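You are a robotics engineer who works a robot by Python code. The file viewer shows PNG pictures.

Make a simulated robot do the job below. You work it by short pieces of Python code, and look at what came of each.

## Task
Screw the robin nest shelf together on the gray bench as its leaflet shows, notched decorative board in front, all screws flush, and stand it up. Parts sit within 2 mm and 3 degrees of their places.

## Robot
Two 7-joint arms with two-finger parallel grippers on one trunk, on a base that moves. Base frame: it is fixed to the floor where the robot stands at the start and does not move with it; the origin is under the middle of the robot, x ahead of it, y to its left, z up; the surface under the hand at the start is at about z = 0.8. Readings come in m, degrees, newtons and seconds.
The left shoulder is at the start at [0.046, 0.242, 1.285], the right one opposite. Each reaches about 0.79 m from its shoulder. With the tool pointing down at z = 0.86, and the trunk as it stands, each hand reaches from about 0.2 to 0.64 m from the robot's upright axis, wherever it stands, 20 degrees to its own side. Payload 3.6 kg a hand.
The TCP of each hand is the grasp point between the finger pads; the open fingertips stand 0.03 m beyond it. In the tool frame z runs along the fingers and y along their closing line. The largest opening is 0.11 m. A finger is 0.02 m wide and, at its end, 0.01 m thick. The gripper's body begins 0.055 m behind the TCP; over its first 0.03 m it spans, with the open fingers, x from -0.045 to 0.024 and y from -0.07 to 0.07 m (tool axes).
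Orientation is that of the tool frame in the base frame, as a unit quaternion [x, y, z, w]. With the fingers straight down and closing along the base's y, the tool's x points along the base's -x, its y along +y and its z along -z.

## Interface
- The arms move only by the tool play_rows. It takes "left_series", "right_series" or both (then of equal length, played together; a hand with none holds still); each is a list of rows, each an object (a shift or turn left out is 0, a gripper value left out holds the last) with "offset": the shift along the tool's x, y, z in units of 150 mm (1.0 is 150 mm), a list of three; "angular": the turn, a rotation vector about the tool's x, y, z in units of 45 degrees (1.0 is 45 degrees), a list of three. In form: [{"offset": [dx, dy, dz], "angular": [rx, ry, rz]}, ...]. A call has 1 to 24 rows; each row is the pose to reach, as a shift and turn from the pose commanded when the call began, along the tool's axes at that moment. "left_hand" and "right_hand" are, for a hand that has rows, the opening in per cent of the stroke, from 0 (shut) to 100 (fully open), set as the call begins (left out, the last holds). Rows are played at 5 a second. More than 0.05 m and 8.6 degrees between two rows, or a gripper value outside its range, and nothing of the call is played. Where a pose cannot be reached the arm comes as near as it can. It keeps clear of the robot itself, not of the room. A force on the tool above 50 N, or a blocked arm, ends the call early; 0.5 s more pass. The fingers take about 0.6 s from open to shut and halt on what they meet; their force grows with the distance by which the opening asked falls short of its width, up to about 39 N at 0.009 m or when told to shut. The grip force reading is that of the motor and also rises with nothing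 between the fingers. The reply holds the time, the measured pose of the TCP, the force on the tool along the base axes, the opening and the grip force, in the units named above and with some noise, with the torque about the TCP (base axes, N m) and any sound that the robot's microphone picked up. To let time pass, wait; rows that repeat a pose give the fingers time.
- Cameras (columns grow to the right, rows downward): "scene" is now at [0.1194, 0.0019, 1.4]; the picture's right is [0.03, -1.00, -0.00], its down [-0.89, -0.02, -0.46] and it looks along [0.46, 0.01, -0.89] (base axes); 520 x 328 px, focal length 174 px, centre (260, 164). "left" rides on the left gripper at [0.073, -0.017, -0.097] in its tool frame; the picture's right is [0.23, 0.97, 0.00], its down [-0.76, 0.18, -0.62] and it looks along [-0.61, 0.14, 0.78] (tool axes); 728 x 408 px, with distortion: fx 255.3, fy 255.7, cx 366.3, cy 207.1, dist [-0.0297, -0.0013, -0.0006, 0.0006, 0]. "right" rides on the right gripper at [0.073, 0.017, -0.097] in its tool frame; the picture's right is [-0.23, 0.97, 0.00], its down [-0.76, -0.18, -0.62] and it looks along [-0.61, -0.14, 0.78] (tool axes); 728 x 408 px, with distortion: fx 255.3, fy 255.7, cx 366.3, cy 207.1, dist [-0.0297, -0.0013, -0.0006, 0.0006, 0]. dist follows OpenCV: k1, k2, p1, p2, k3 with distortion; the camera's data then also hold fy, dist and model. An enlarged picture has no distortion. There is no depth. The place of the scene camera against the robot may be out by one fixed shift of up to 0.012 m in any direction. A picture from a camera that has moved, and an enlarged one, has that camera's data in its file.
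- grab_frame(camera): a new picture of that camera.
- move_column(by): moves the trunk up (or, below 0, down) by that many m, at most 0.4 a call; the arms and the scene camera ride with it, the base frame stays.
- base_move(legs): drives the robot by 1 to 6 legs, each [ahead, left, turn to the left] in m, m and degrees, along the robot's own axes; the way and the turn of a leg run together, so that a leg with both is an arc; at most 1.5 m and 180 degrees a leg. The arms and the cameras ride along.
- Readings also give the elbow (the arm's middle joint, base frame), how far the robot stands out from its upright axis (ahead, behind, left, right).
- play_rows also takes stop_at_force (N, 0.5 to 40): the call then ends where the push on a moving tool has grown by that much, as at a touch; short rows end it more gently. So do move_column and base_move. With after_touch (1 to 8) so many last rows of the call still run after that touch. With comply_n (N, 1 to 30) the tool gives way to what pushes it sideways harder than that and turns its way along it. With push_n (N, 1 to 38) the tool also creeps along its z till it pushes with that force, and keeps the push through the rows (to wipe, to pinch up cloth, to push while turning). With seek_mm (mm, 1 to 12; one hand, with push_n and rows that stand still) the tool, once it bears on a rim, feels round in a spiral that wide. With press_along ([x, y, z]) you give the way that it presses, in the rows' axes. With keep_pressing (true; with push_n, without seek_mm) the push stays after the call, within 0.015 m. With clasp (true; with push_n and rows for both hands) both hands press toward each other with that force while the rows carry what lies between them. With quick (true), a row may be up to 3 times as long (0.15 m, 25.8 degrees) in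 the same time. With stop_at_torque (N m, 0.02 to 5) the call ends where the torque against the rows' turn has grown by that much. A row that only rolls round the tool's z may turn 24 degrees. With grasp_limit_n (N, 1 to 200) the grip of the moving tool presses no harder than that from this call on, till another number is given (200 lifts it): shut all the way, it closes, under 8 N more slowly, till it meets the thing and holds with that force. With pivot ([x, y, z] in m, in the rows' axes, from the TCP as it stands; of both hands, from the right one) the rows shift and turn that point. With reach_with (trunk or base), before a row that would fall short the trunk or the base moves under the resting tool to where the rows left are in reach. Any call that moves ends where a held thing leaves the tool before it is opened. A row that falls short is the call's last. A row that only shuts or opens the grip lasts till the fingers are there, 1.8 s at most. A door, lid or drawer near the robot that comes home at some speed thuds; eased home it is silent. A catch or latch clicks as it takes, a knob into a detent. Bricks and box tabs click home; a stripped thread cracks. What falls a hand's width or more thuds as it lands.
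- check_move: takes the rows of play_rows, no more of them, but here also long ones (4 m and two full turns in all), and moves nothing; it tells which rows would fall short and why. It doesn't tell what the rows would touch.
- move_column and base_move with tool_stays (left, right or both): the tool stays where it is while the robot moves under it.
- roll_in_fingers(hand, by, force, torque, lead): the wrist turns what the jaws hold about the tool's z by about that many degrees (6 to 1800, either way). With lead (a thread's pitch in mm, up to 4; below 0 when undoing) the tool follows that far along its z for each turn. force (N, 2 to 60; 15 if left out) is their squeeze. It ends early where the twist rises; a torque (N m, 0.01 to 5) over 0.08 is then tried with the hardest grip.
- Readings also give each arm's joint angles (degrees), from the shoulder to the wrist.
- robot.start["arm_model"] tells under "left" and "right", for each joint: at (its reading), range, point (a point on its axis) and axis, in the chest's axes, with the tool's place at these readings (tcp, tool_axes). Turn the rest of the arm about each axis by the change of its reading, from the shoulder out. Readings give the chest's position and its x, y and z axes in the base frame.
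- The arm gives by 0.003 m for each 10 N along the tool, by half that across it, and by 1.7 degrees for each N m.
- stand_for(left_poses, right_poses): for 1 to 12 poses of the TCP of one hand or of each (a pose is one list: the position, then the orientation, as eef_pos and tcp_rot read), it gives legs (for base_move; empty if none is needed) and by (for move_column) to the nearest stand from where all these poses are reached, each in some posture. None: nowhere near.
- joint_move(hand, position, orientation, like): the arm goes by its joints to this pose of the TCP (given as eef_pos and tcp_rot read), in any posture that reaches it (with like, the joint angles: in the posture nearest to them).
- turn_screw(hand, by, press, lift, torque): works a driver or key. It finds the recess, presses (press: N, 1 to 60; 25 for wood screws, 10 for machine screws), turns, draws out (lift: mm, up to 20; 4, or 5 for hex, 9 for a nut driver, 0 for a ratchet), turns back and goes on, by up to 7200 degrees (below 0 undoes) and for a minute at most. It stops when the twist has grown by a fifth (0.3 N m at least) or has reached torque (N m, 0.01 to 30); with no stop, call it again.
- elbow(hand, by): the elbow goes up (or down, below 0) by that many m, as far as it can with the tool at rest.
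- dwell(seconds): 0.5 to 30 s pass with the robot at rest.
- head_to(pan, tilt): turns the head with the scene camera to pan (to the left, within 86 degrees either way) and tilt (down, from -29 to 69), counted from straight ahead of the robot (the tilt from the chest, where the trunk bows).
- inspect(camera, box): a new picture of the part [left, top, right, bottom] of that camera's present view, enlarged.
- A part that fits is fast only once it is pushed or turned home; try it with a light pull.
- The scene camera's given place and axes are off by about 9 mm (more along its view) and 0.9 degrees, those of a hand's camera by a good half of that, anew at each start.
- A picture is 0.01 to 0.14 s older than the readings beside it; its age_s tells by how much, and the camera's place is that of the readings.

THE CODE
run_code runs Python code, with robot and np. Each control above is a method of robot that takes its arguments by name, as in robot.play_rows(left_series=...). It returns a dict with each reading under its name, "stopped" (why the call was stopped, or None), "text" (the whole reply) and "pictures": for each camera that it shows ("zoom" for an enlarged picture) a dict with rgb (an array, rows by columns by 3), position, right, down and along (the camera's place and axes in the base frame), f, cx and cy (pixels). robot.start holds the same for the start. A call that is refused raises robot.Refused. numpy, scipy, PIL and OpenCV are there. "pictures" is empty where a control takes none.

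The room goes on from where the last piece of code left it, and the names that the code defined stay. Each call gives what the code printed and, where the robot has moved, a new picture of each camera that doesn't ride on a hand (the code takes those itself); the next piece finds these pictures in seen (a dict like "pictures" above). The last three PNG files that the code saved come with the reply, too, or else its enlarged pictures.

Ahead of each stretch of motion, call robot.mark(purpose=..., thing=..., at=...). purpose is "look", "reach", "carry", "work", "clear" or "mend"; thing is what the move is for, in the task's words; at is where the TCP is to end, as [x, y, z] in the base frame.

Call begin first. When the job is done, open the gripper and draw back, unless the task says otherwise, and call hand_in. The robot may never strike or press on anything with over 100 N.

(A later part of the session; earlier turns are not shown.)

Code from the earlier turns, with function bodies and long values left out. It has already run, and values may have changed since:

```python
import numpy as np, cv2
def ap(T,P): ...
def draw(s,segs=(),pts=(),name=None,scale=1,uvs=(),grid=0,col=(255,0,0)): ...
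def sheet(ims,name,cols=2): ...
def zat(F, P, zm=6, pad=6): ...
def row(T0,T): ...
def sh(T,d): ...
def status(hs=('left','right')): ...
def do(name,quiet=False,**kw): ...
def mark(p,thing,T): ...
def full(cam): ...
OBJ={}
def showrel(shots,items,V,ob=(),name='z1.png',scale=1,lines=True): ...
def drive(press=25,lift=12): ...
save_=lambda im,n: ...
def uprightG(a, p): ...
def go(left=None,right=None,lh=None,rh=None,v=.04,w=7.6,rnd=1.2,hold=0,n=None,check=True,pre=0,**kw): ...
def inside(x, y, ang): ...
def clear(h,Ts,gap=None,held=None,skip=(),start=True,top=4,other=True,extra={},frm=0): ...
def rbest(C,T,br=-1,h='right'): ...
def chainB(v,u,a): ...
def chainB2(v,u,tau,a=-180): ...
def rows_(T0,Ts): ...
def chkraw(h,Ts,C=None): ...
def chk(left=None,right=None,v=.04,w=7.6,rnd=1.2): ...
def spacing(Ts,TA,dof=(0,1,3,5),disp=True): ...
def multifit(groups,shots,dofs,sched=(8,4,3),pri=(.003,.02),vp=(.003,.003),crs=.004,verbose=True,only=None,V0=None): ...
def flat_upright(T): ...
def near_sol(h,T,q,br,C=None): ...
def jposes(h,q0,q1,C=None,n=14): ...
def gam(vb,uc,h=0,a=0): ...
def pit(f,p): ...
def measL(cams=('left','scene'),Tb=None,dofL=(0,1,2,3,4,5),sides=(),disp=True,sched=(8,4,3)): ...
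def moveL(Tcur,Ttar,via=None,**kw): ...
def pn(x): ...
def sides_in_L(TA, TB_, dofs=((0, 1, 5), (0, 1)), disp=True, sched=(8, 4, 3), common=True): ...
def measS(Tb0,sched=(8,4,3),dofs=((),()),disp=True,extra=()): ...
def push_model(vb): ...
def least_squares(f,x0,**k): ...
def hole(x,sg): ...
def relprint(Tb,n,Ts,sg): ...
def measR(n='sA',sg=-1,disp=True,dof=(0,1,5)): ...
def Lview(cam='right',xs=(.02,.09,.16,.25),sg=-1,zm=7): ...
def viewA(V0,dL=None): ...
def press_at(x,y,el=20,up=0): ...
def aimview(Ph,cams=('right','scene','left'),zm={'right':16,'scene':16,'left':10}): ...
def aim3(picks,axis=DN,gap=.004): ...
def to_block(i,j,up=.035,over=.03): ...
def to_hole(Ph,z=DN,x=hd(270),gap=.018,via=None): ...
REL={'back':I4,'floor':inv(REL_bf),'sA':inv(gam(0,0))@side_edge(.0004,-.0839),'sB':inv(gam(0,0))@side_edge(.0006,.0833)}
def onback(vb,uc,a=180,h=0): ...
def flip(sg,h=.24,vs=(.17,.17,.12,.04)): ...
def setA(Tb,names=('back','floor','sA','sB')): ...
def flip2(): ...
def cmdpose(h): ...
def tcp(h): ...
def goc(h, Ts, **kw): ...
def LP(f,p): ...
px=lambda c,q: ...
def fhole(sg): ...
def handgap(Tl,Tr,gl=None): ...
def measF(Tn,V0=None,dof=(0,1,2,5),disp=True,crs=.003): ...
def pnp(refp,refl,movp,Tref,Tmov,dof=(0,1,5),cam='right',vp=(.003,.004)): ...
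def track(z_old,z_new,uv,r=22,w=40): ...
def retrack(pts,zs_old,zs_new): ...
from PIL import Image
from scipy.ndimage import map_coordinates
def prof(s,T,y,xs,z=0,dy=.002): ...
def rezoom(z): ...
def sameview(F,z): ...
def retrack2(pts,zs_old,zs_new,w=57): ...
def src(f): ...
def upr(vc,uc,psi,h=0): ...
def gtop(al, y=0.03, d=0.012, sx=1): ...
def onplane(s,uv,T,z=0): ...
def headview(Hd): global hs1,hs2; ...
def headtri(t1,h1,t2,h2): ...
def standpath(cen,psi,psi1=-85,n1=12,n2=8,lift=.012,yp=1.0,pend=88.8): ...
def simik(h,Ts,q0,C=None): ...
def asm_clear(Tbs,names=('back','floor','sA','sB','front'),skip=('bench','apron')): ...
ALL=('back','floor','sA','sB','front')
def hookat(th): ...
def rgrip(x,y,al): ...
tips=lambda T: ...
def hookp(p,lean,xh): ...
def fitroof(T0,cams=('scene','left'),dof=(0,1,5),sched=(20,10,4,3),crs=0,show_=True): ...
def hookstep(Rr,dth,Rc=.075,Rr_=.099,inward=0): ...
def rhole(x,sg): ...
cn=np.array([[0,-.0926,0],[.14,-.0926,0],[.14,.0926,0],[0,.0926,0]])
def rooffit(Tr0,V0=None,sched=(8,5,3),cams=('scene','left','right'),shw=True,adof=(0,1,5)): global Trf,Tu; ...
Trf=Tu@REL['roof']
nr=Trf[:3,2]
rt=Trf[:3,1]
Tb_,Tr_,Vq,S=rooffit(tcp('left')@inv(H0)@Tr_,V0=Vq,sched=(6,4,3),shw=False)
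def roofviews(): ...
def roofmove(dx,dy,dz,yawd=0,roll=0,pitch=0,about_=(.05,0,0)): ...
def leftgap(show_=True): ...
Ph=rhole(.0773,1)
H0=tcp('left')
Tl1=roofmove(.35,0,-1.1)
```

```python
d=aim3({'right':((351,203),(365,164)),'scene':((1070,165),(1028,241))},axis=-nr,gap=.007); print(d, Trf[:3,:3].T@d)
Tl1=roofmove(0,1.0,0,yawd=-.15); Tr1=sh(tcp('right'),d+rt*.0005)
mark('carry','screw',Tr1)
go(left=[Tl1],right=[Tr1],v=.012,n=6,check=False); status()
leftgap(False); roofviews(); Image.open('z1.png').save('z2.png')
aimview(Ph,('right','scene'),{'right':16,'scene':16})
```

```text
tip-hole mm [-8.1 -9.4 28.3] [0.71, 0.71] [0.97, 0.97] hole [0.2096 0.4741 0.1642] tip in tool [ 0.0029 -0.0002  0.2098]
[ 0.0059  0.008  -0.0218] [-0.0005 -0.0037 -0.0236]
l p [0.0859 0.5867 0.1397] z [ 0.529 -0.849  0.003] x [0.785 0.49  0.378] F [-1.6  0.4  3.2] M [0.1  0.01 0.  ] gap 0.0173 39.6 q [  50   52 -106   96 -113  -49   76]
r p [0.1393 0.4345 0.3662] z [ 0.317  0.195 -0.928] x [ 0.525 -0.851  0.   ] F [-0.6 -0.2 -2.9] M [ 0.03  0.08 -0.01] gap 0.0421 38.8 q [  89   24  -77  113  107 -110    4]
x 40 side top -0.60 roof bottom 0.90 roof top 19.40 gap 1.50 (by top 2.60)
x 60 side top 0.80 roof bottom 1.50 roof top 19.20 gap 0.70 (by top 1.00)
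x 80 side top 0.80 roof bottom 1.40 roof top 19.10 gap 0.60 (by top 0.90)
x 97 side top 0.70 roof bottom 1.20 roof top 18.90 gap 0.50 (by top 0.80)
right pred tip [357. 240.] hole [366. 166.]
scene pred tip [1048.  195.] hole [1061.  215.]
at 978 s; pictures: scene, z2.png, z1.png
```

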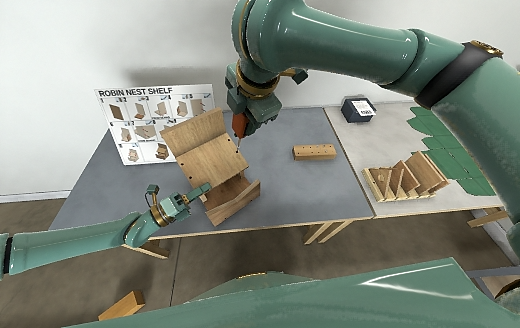

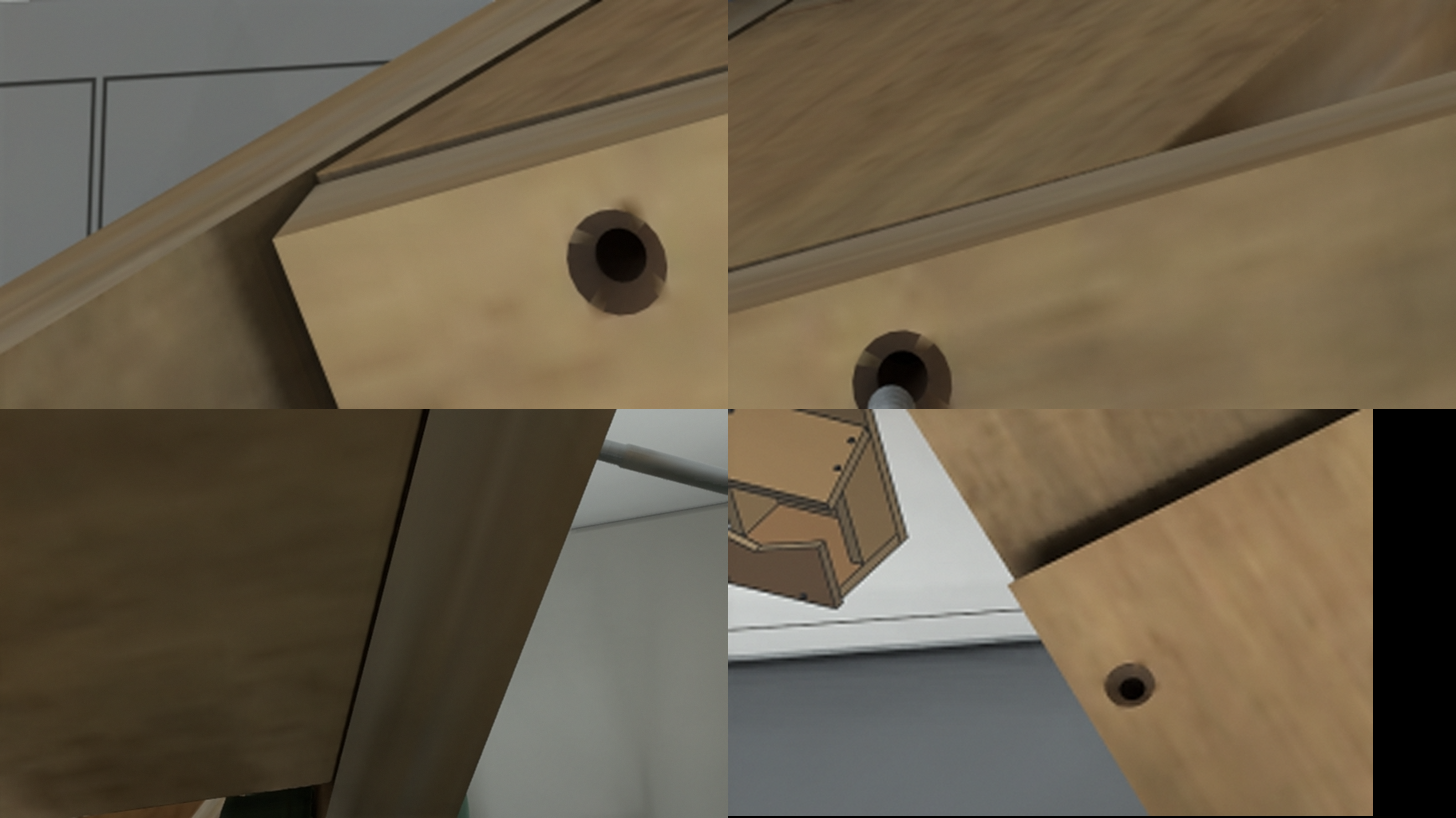

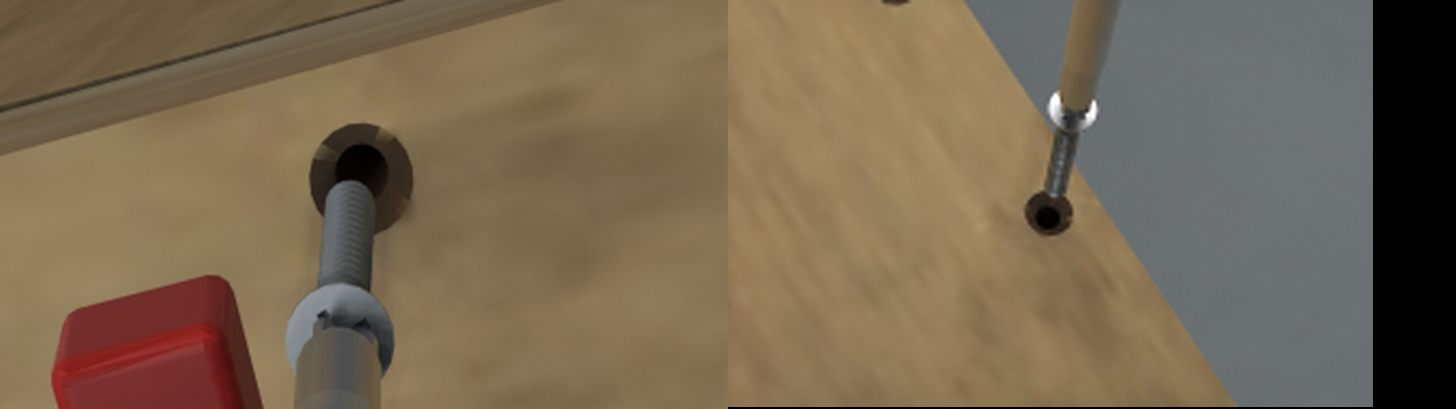

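```python
for cams in (('scene','right'),('scene',),('right',)):
    Tb_,Tr_,Vq2,S=rooffit(sh(Trf,-rt*.0005),V0=Vq,sched=(5,3,2),cams=cams,shw=False)
Tb_,Tr_,Vq2,S=rooffit(sh(Trf,-rt*.0005),V0=Vq,sched=(5,3,2),cams=('scene','right'),shw=False)
A=[(n,Tb_@REL[n]) for n in ALL]+[('roof',Tr_)]
Fr=full('right'); Fs=full('scene')
SS=[zat(Fr,[ap(Trf,[.005,.09,.01])],zm=14),zat(Fr,[ap(Trf,[.12,.09,.01])],zm=10),zat(Fs,[ap(Trf,[.005,-.09,.01])],zm=14),zat(Fs,[ap(Trf,[.005,.09,.01])],zm=14)]
showrel(SS,A,Vq2)
```

```text
multi 2057 med mm 0.07 inl 0.85 {'right': [0.3, -2.0, 1.2, -2.0, -0.4, -1.5], 'scene': [-0.3, 2.0, -0.1, 2.9, 3.2, -0.6]}
shelf [0.2312 0.5846 0.    ] roof corner errors (down-slope, right, up) mm: RL FL FR RR [[0.2, -1.1, -0.7], [0.2, -0.8, -1.2], [-0.4, -0.8, -0.3], [-0.4, -1.1, 0.2]]
multi 1322 med mm 0.06 inl 0.87 {'scene': [0.4, 1.7, 0.2, 3.0, 1.9, -1.3]}
shelf [0.2314 0.5848 0.    ] roof corner errors (down-slope, right, up) mm: RL FL FR RR [[0.3, -1.0, -0.5], [0.3, -0.8, -1.0], [-0.3, -0.8, -0.2], [-0.3, -1.0, 0.3]]
multi 657 med mm 0.06 inl 0.81 {'right': [-0.2, -1.1, 1.5, 0.8, 2.3, 2.0]}
shelf [0.2303 0.584  0.    ] roof corner errors (down-slope, right, up) mm: RL FL FR RR [[0.2, -1.6, -1.3], [0.2, -1.0, -1.5], [-0.9, -1.0, -0.6], [-0.9, -1.6, -0.4]]
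multi 2066 med mm 0.07 inl 0.85 {'right': [0.2, -2.0, 1.2, -1.9, -0.3, -1.4], 'scene': [-0.3, 2.0, -0.1, 2.9, 3.2, -0.6]}
shelf [0.2312 0.5846 0.    ] roof corner errors (down-slope, right, up) mm: RL FL FR RR [[0.2, -1.1, -0.7], [0.2, -0.8, -1.2], [-0.4, -0.8, -0.3], [-0.4, -1.1, 0.2]]
at 978 s; pictures: z1.png
```

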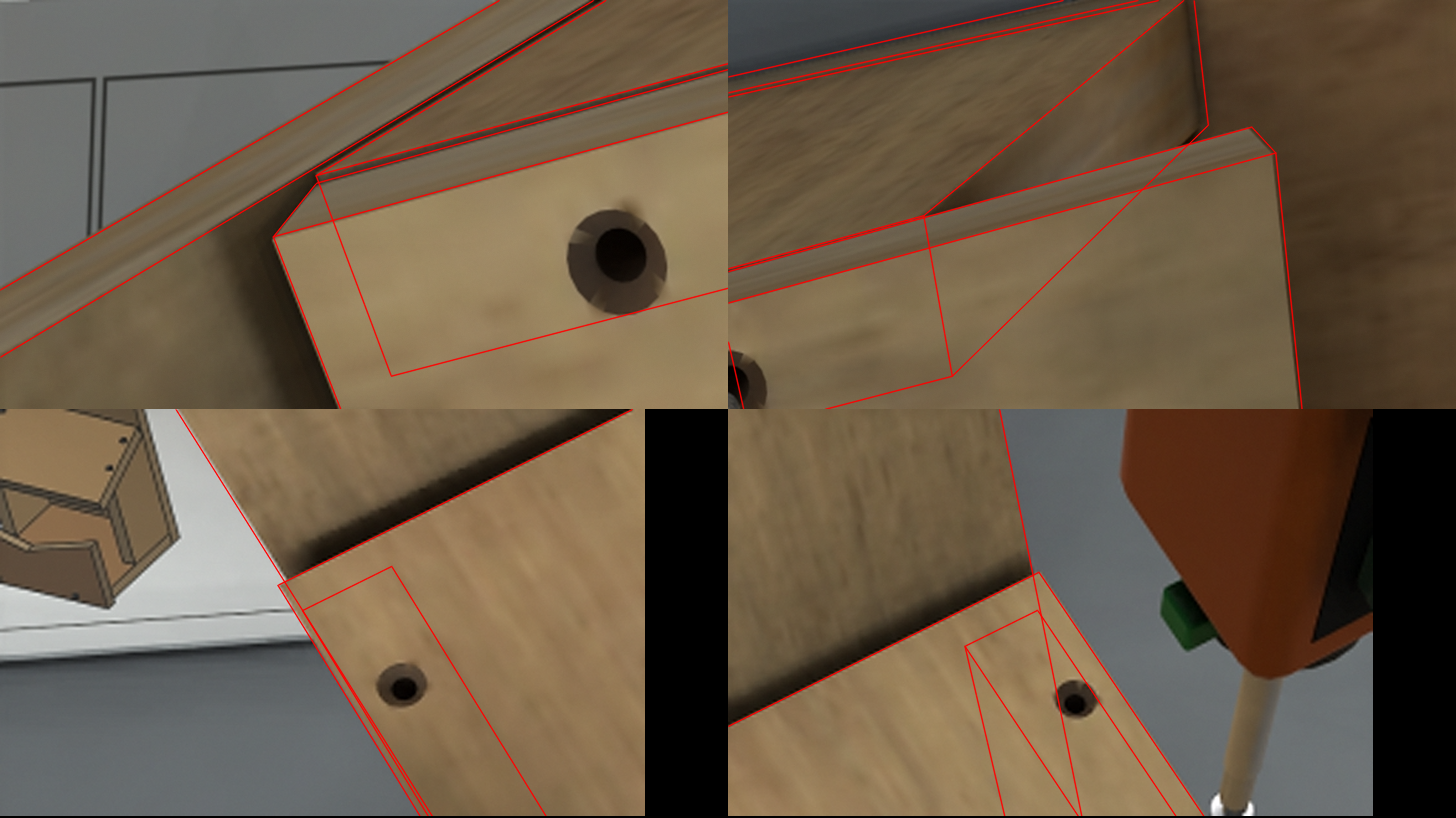

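```python
Tl1=roofmove(-.2,.5,1.3,yawd=-.08); mark('carry','roof',Tl1)
go(left=[Tl1],v=.002,n=3,check=False); status(['left'])
leftgap(False); roofviews()
Tb_,Tr_,Vq2,S=rooffit(sh(Trf,-rt*.0003),V0=Vq2,sched=(5,3,2),cams=('scene','right'),shw=False)
```

```text
l p [0.0861 0.5864 0.1411] z [ 0.529 -0.848 -0.003] x [0.788 0.49  0.373] F [-0.9 -0.3 -2.1] M [0.07 0.2  0.  ] gap 0.0173 39.2 q [  51   52 -106   97 -113  -48   76]
x 40 side top 0.40 roof bottom 1.90 roof top 20.10 gap 1.50 (by top 2.30)
x 60 side top 2.10 roof bottom 2.40 roof top 20.00 gap 0.30 (by top 0.50)
x 80 side top 2.00 roof bottom 2.40 roof top 20.00 gap 0.40 (by top 0.60)
x 97 side top 2.00 roof bottom 2.40 roof top 20.00 gap 0.40 (by top 0.60)
multi 2218 med mm 0.08 inl 0.82 {'right': [-0.1, -2.4, 1.0, -2.3, 1.3, -2.4], 'scene': [-1.7, 2.7, -0.2, 4.0, 6.1, -0.9]}
shelf [0.2309 0.5844 0.    ] roof corner errors (down-slope, right, up) mm: RL FL FR RR [[-0.1, 0.0, -1.3], [-0.1, 0.1, -1.2], [-0.2, 0.1, -0.3], [-0.2, 0.0, -0.4]]
at 979 s; pictures: scene, z1.png
```

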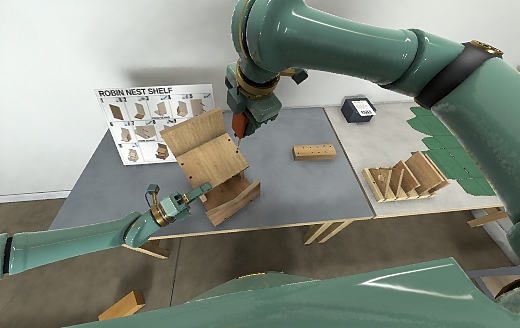

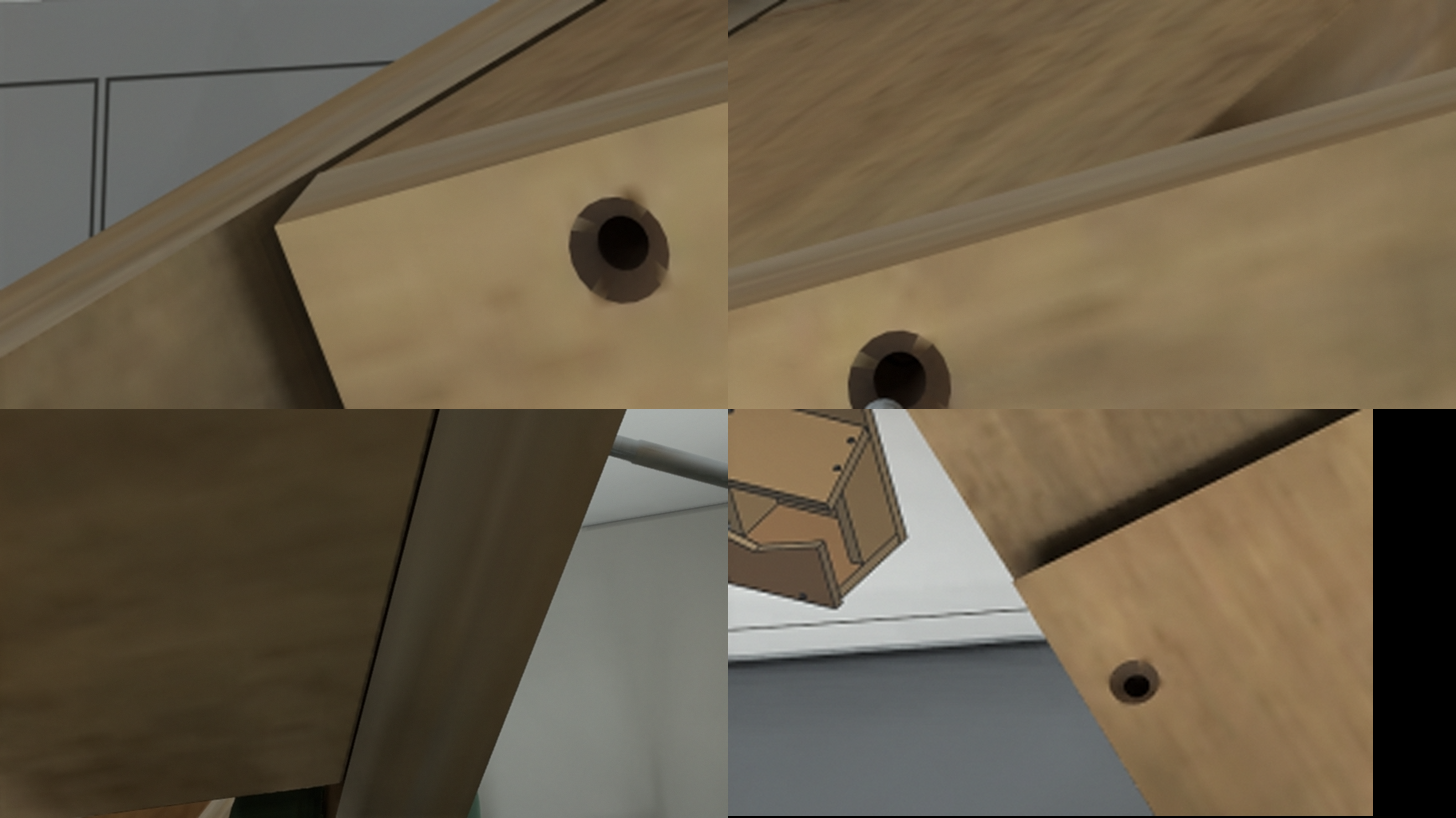

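```python
Tl1=roofmove(.15,0,-.9); mark('work','roof',Tl1)
go(left=[Tl1],v=.002,n=2,hold=1,check=False); status(['left'])
leftgap(False); roofviews(); Image.open('z1.png').save('z2.png')
aimview(Ph,('right','scene'),{'right':16,'scene':16})
```

```text
l p [0.0864 0.5865 0.1397] z [ 0.527 -0.85   0.002] x [0.788 0.489 0.374] F [ 0.4 -0.8 -0.2] M [ 0.   0.1 -0.1] gap 0.0173 39.0 q [  50   52 -105   96 -113  -48   76]
x 40 side top -0.80 roof bottom 0.70 roof top 18.70 gap 1.50 (by top 2.10)
x 60 side top 1.00 roof bottom 1.50 roof top 18.70 gap 0.50 (by top 0.30)
x 80 side top 1.00 roof bottom 2.00 roof top 18.60 gap 1.00 (by top 0.20)
x 97 side top 1.00 roof bottom 2.10 roof top 18.60 gap 1.10 (by top 0.20)
right pred tip [356. 240.] hole [368. 164.]
scene pred tip [1048.  195.] hole [1061.  215.]
at 979 s; pictures: scene, z2.png, z1.png
```

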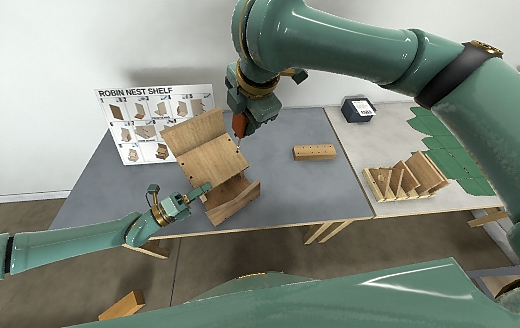

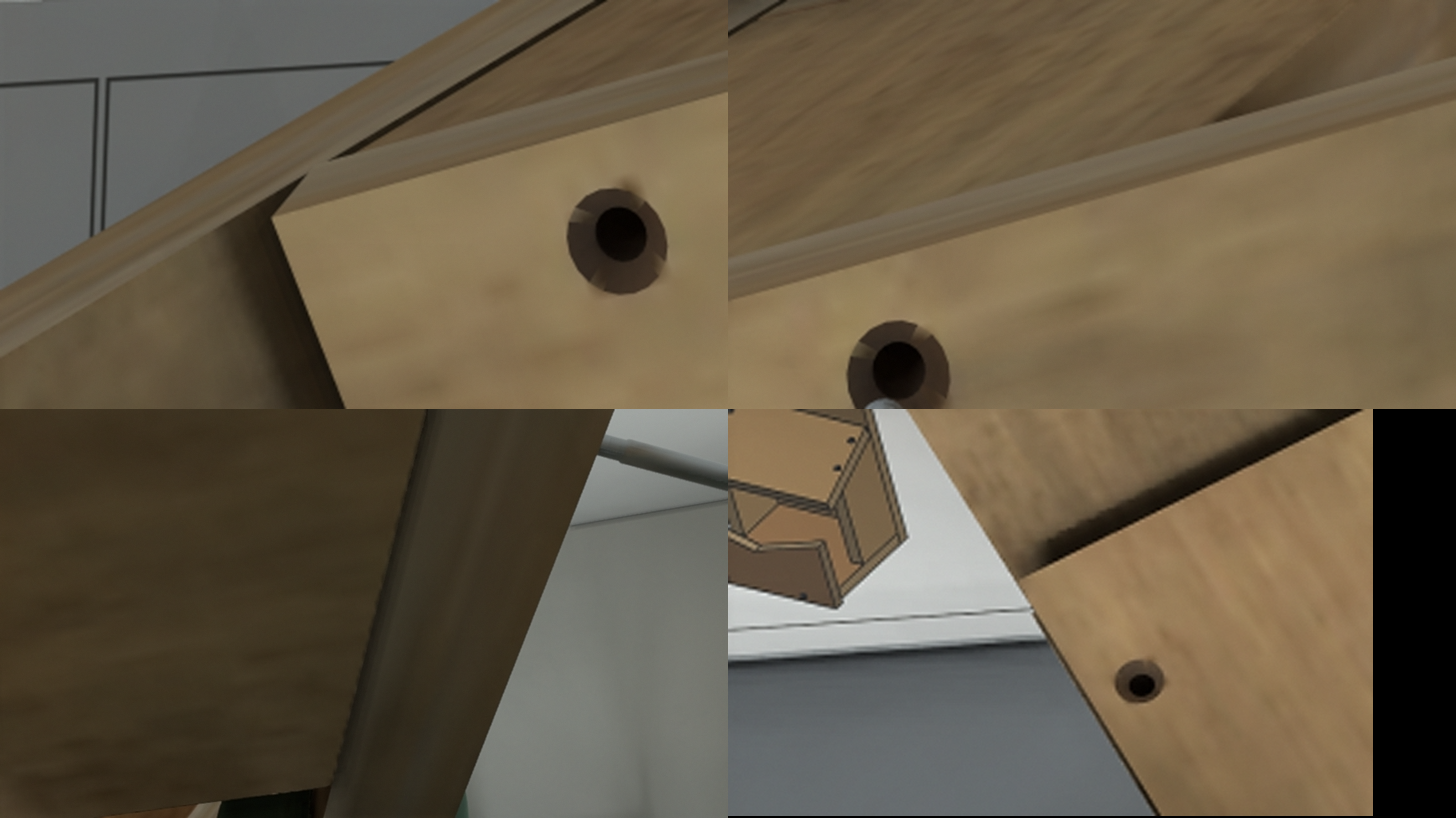

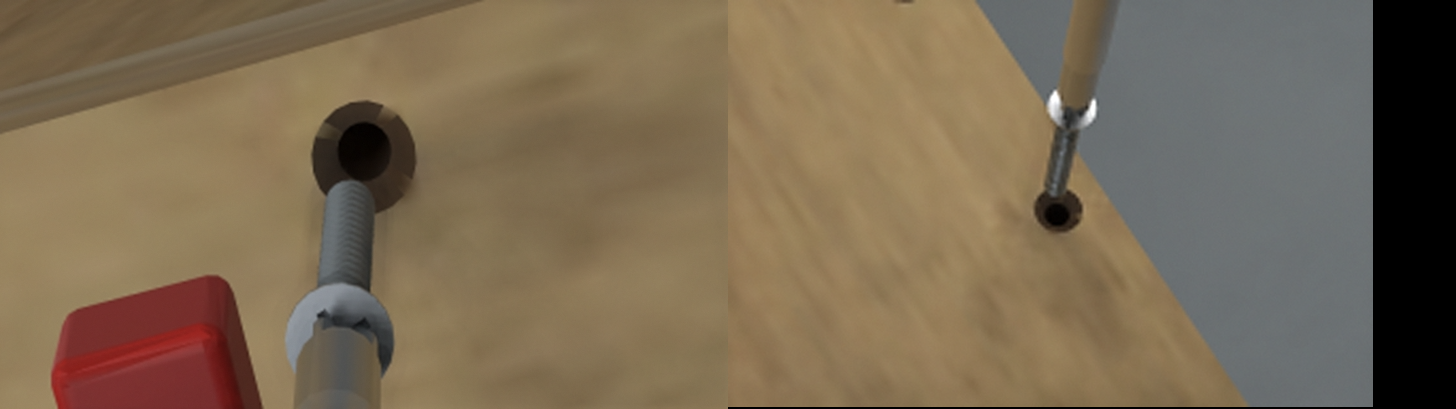

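```python
Ta=roofmove(-.1,-1.0,1.0); Tl1=roofmove(0,-1.0,-.1); mark('carry','roof',Tl1)
H=tcp('left')
r=do('play_rows',left_series=[row(H,T) for T in (roofmove(-.1,-.4,.8),Ta,Ta,roofmove(0,-1.0,.4),Tl1,Tl1)]); status(['left'])
leftgap(False); roofviews(); Image.open('z1.png').save('z2.png')
Tb_,Tr_,Vq2,S=rooffit(sh(Trf,-rt*.0001),V0=Vq2,sched=(5,3,2),cams=('scene','right'),shw=False)
aimview(Ph,('right','scene'),{'right':16,'scene':16})
```

```text
l p [0.0849 0.5862 0.1389] z [ 0.527 -0.85   0.002] x [0.787 0.489 0.377] F [-1.   0.4  0.2] M [-0.02  0.01 -0.07] gap 0.0173 39.4 q [  50   52 -105   96 -113  -49   76]
x 40 side top -1.50 roof bottom 0.10 roof top 18.90 gap 1.60 (by top 3.00)
x 60 side top 0.90 roof bottom 1.10 roof top 18.80 gap 0.20 (by top 0.50)
x 80 side top 0.50 roof bottom 1.00 roof top 18.70 gap 0.50 (by top 0.80)
x 97 side top 0.50 roof bottom 0.90 roof top 18.60 gap 0.40 (by top 0.70)
multi 2057 med mm 0.08 inl 0.82 {'right': [0.0, -2.2, 1.1, -2.0, 0.5, -1.6], 'scene': [-0.6, 1.6, 0.1, 2.0, 4.0, -0.4]}
shelf [0.2308 0.5846 0.    ] roof corner errors (down-slope, right, up) mm: RL FL FR RR [[0.2, -0.4, -1.2], [0.2, -0.2, -1.6], [-0.0, -0.2, -0.4], [-0.0, -0.4, 0.0]]
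right pred tip [356. 247.] hole [367. 170.]
scene pred tip [1048.  195.] hole [1062.  215.]
at 981 s; pictures: scene, z2.png, z1.png
```

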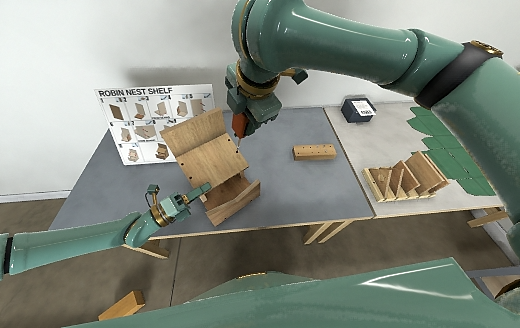

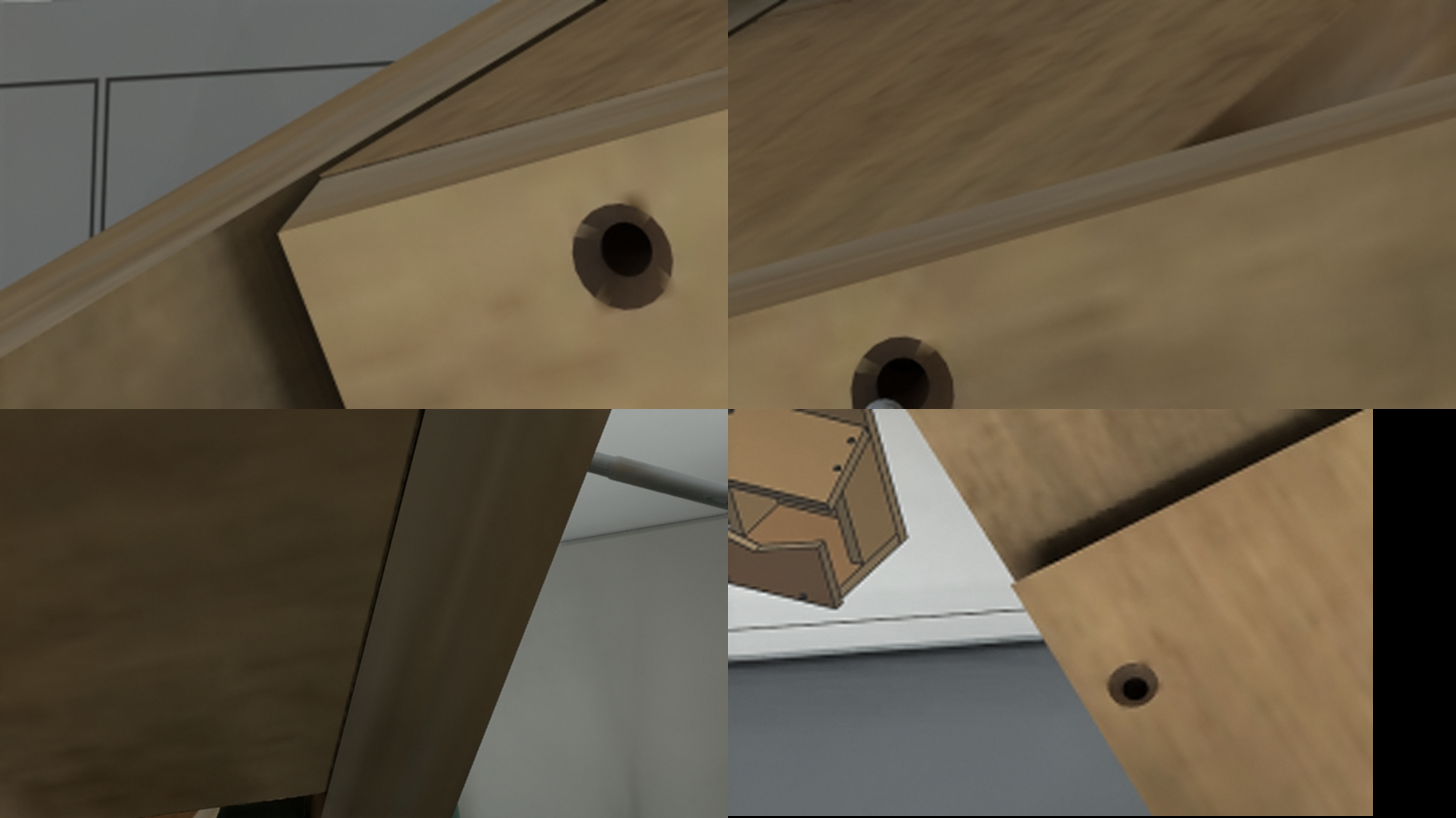

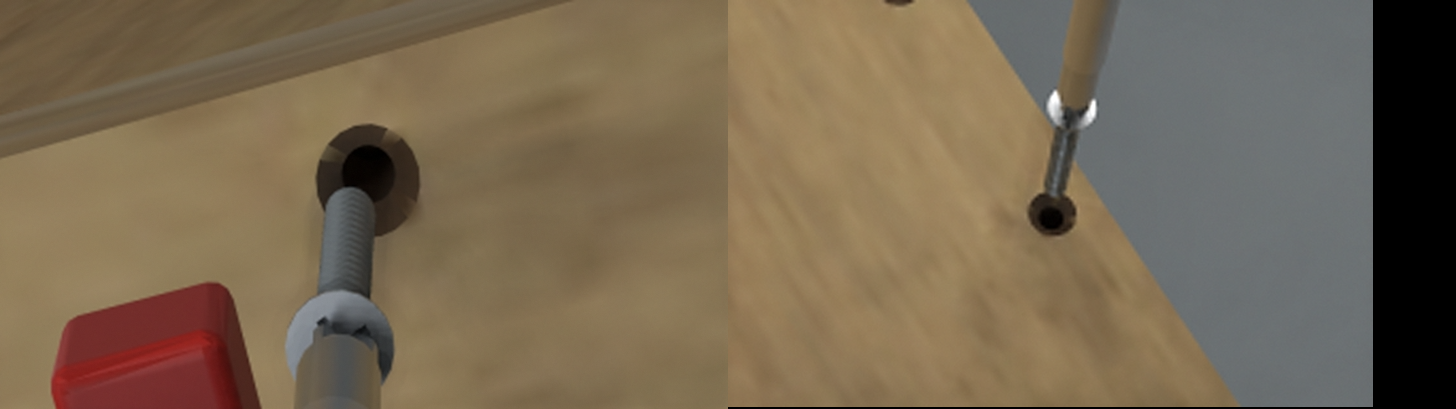

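```python
OBJ['roof']=Trf
d=aim3({'right':((351,203),(368,180)),'scene':((1055,200),(1052,214))},axis=-nr,gap=.004); print(Trf[:3,:3].T@d*1e3)
mark('carry','screw',sh(tcp('right'),d))
go(right=[sh(tcp('right'),d)],v=.004,n=3,check=False); status()
aimview(Ph,('right','scene'),{'right':16,'scene':16})
```

```text
tip-hole mm [-1.  -0.6  5.4] [0.03, 0.03] [0.53, 0.53] hole [0.2085 0.4738 0.1649] tip in tool [0.0029 0.0004 0.2109]
[ 0.8915 -0.0107 -1.505 ]
l p [0.0849 0.5861 0.1389] z [ 0.527 -0.85   0.002] x [0.787 0.489 0.377] F [-2.1 -1.   2.8] M [0.02 0.02 0.  ] gap 0.0173 39.1 q [  50   52 -105   96 -113  -49   76]
r p [0.141  0.4358 0.3638] z [ 0.318  0.194 -0.928] x [ 0.524 -0.851  0.002] F [-0.6 -0.3 -3.1] M [-0.01  0.03 -0.03] gap 0.0421 39.1 q [  89   24  -77  113  107 -110    4]
right pred tip [350. 240.] hole [372. 173.]
scene pred tip [1044.  196.] hole [1061.  215.]
at 982 s; pictures: scene, z1.png
```

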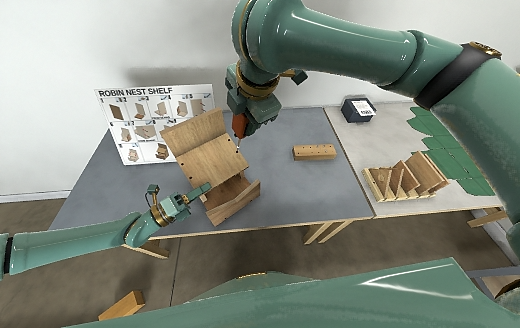

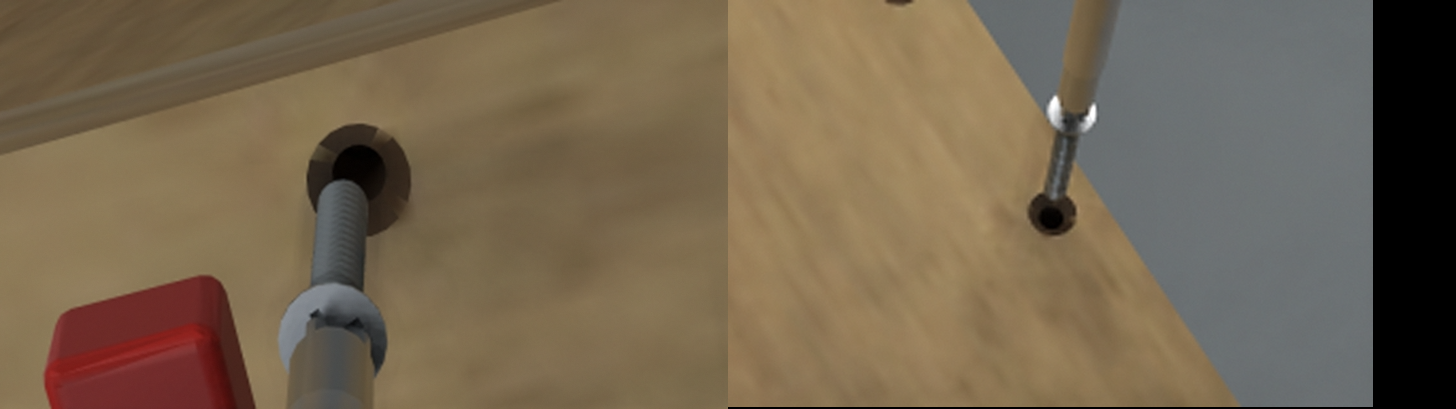

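```python
r=drive(); Image.open('z1.png').save('z3.png')
leftgap(False); roofviews()
Tb_,Tr_,Vq2,S=rooffit(Trf,V0=Vq2,sched=(8,5,3,2),cams=('scene',),shw=False)
```

```text
[turn_screw] t=1014.9 STOP: the driver has come to a stand: the screw is home, or wants a harder push turned: 0.0 | stopped: the driver has come to a stand: the screw is home, or wants a harder push
l p [0.0851 0.587  0.1404] z [ 0.529 -0.849  0.003] x [0.787 0.491 0.374] F [-2.6  0.6 -0.4] M [-0.08  0.01  0.15] gap 0.0173 39.3 q [  50   52 -105   96 -113  -49   76]
r p [0.1541 0.4424 0.3234] z [ 0.314  0.201 -0.928] x [ 0.549 -0.836  0.005] F [ 0.8  0.5 -2.8] M [ 0.03 -0.04  0.01] gap 0.0421 39.1 q [  84   23  -78  110  100 -106   -3]
moved (tool) [ 1.2  1.5 43. ] t 33
x 40 side top -0.10 roof bottom 1.40 roof top 20.20 gap 1.50 (by top 2.90)
x 60 side top 1.40 roof bottom 2.20 roof top 20.10 gap 0.80 (by top 1.30)
x 80 side top 1.40 roof bottom 2.10 roof top 20.00 gap 0.70 (by top 1.20)
x 97 side top 1.40 roof bottom 2.10 roof top 19.90 gap 0.70 (by top 1.10)
multi 1366 med mm 0.06 inl 0.86 {'scene': [0.3, 1.9, 0.2, 3.4, 3.4, -2.5]}
shelf [0.2323 0.5846 0.    ] roof corner errors (down-slope, right, up) mm: RL FL FR RR [[2.5, -1.6, -0.9], [2.5, -0.4, -1.1], [0.2, -0.4, -0.2], [0.2, -1.6, -0.1]]
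at 1015 s; pictures: scene, z3.png, z1.png
```

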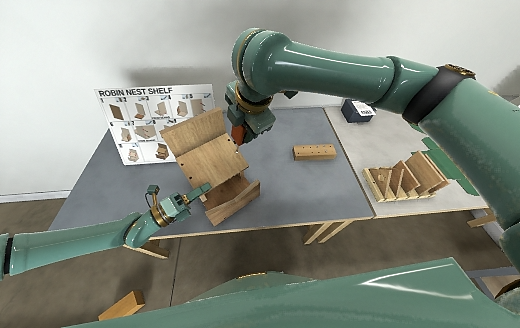

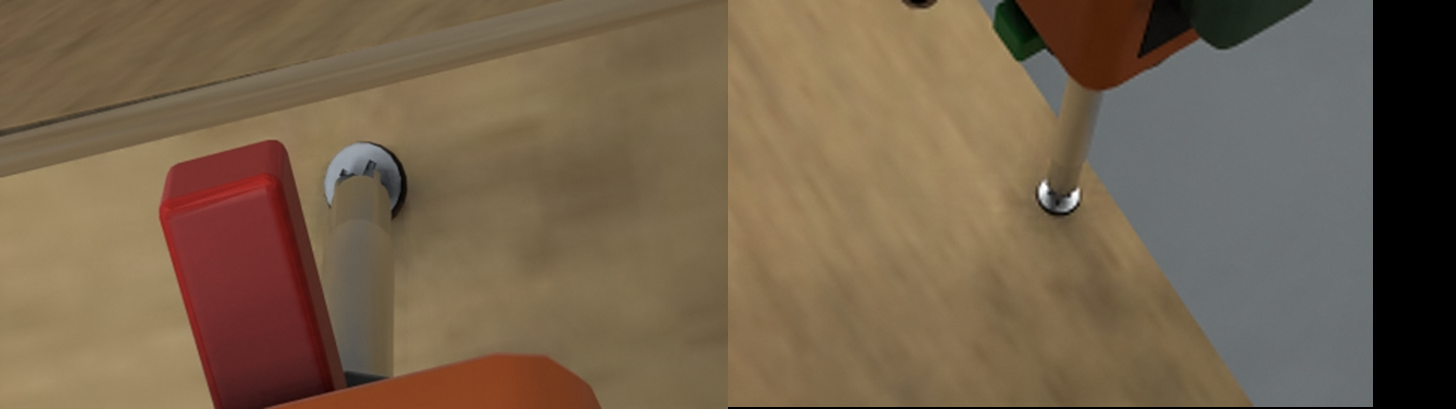

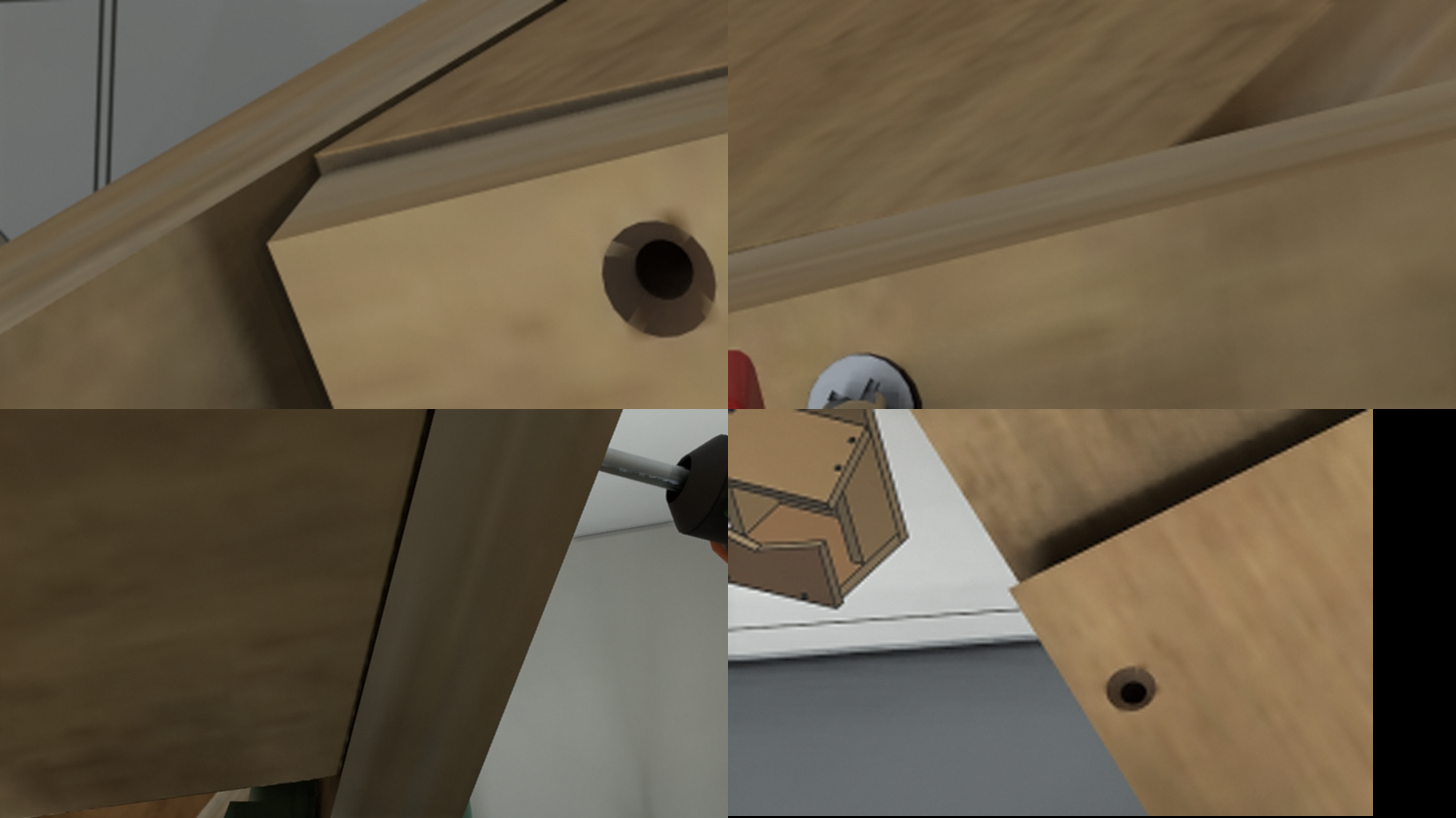

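```python
Tu=Tb_.copy(); setA(Tu,ALL); Trf=Tu@REL['roof']; ds=Trf[:3,0]; nr=Trf[:3,2]; rt=Trf[:3,1]
print('shelf heading',np.degrees(np.arctan2(-Tu[1,2],-Tu[0,2])))
Tb_,Tr_,Vq3,S=rooffit(Tr_,V0=Vq2,sched=(5,3,2),cams=('scene','right'),shw=False)
Tb2,Tr2,Vq4,S=rooffit(Tr_,V0=Vq3,sched=(5,3,2),cams=('scene','right'),shw=False,adof=(0,1,2,3,4,5)); print('up',Tb2[:3,0].round(4))
r=do('dwell',seconds=.6); status()
Fr=full('right'); Fs=full('scene')
sheet([Fr.rgb,draw(zat(Fs,ap(Trf,np.r_[cn,cn+[0,0,.03]]),zm=5),scale=1.24),zat(Fr,[ap(Trf,[0,.06,.0])],zm=8).rgb,draw(zat(Fs,[ap(tcp('right'),[0,0,.08])],zm=7),scale=1.24)],'z1.png')
```

```text
shelf heading -148.40917298511903
multi 1913 med mm 0.08 inl 0.86 {'right': [-0.5, -1.5, -0.6, -1.1, 2.0, -0.0], 'scene': [-0.6, 1.7, 0.0, 2.9, 4.4, -1.2]}
shelf [0.2324 0.5847 0.    ] roof corner errors (down-slope, right, up) mm: RL FL FR RR [[2.5, -1.7, -1.0], [2.5, -0.4, -1.0], [0.1, -0.4, -0.3], [0.1, -1.7, -0.3]]
multi 1838 med mm 0.08 inl 0.85 {'right': [-1.0, -1.5, -0.6, -2.6, 2.4, 1.2], 'scene': [0.2, 1.6, -0.2, 2.7, 2.3, 0.6]}
shelf [0.2323 0.5854 0.0006] roof corner errors (down-slope, right, up) mm: RL FL FR RR [[2.5, -1.7, -0.9], [2.5, -0.4, -1.0], [0.1, -0.4, -0.2], [0.2, -1.7, -0.2]]
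up [ 0.0001 -0.0028  1.    ]
l p [0.0851 0.587  0.1403] z [ 0.529 -0.849  0.003] x [0.787 0.491 0.374] F [-2.4  0.5  0.6] M [-0.14  0.    0.1 ] gap 0.0173 39.4 q [  50   52 -105   96 -113  -49   76]
r p [0.154  0.4423 0.3235] z [ 0.314  0.201 -0.928] x [ 0.549 -0.836  0.005] F [ 0.9  0.3 -2.7] M [ 0.03 -0.03  0.  ] gap 0.0421 39.3 q [  84   23  -78  110   99 -106   -3]
at 1015 s; pictures: scene, z1.png
```

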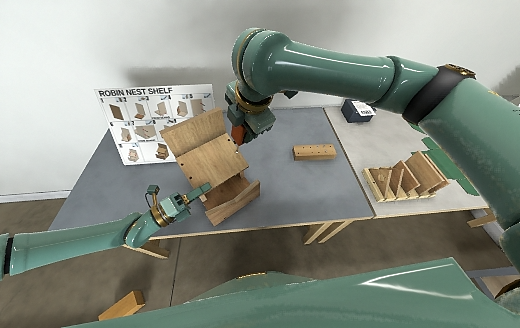

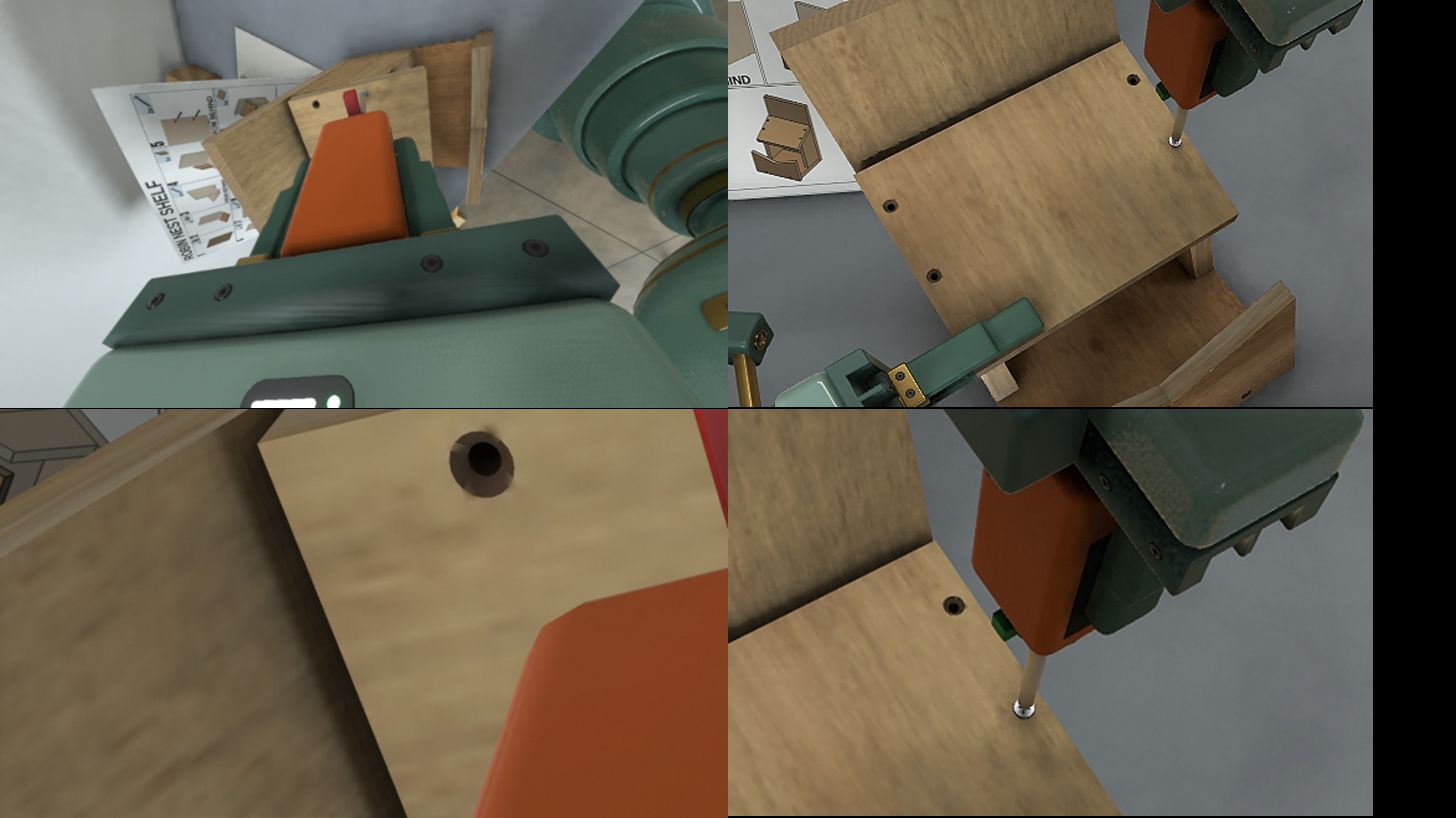

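```python
Tu=Tb_.copy(); setA(Tu,ALL); Trf=Tu@REL['roof']
PIV=(.0773,.0836,0)
Tl1=roofmove(0,0,.4,yawd=-1.3,about_=PIV); mark('mend','roof',Tl1)
H=tcp('left'); print((Tl1[:3,3]-H[:3,3])*1e3)
r=go(left=[Tl1],v=.002,n=6,hold=3,check=False); status()
Tb_,Tr_,Vq3,S=rooffit(Tr_,V0=Vq3,sched=(10,6,4,3,2),cams=('scene',),shw=False)
print('shelf heading',np.degrees(np.arctan2(-Tb_[1,2],-Tb_[0,2])))
roofviews()
```

```text
[2.2103 2.6915 1.7421]
l p [0.0882 0.5904 0.1393] z [ 0.508 -0.861 -0.003] x [0.799 0.47  0.374] F [-1.8 -0.2 -2.4] M [-0.23  0.05  0.02] gap 0.0173 39.5 q [  52   52 -107   95 -115  -49   79]
r p [0.1545 0.4415 0.3241] z [ 0.311  0.204 -0.928] x [ 0.551 -0.835  0.001] F [-0.4  0.8 -3.5] M [0.11 0.03 0.06] gap 0.0421 39.2 q [  84   23  -78  110   99 -106   -3]
multi 1354 med mm 0.06 inl 0.87 {'scene': [0.1, 2.7, -0.4, 4.3, 5.3, -5.3]}
shelf [0.2344 0.5834 0.    ] roof corner errors (down-slope, right, up) mm: RL FL FR RR [[2.4, -1.6, -0.4], [2.4, -0.4, -0.5], [0.2, -0.4, -0.2], [0.2, -1.6, -0.1]]
shelf heading -149.7389383869945
at 1017 s; pictures: scene, z1.png
```

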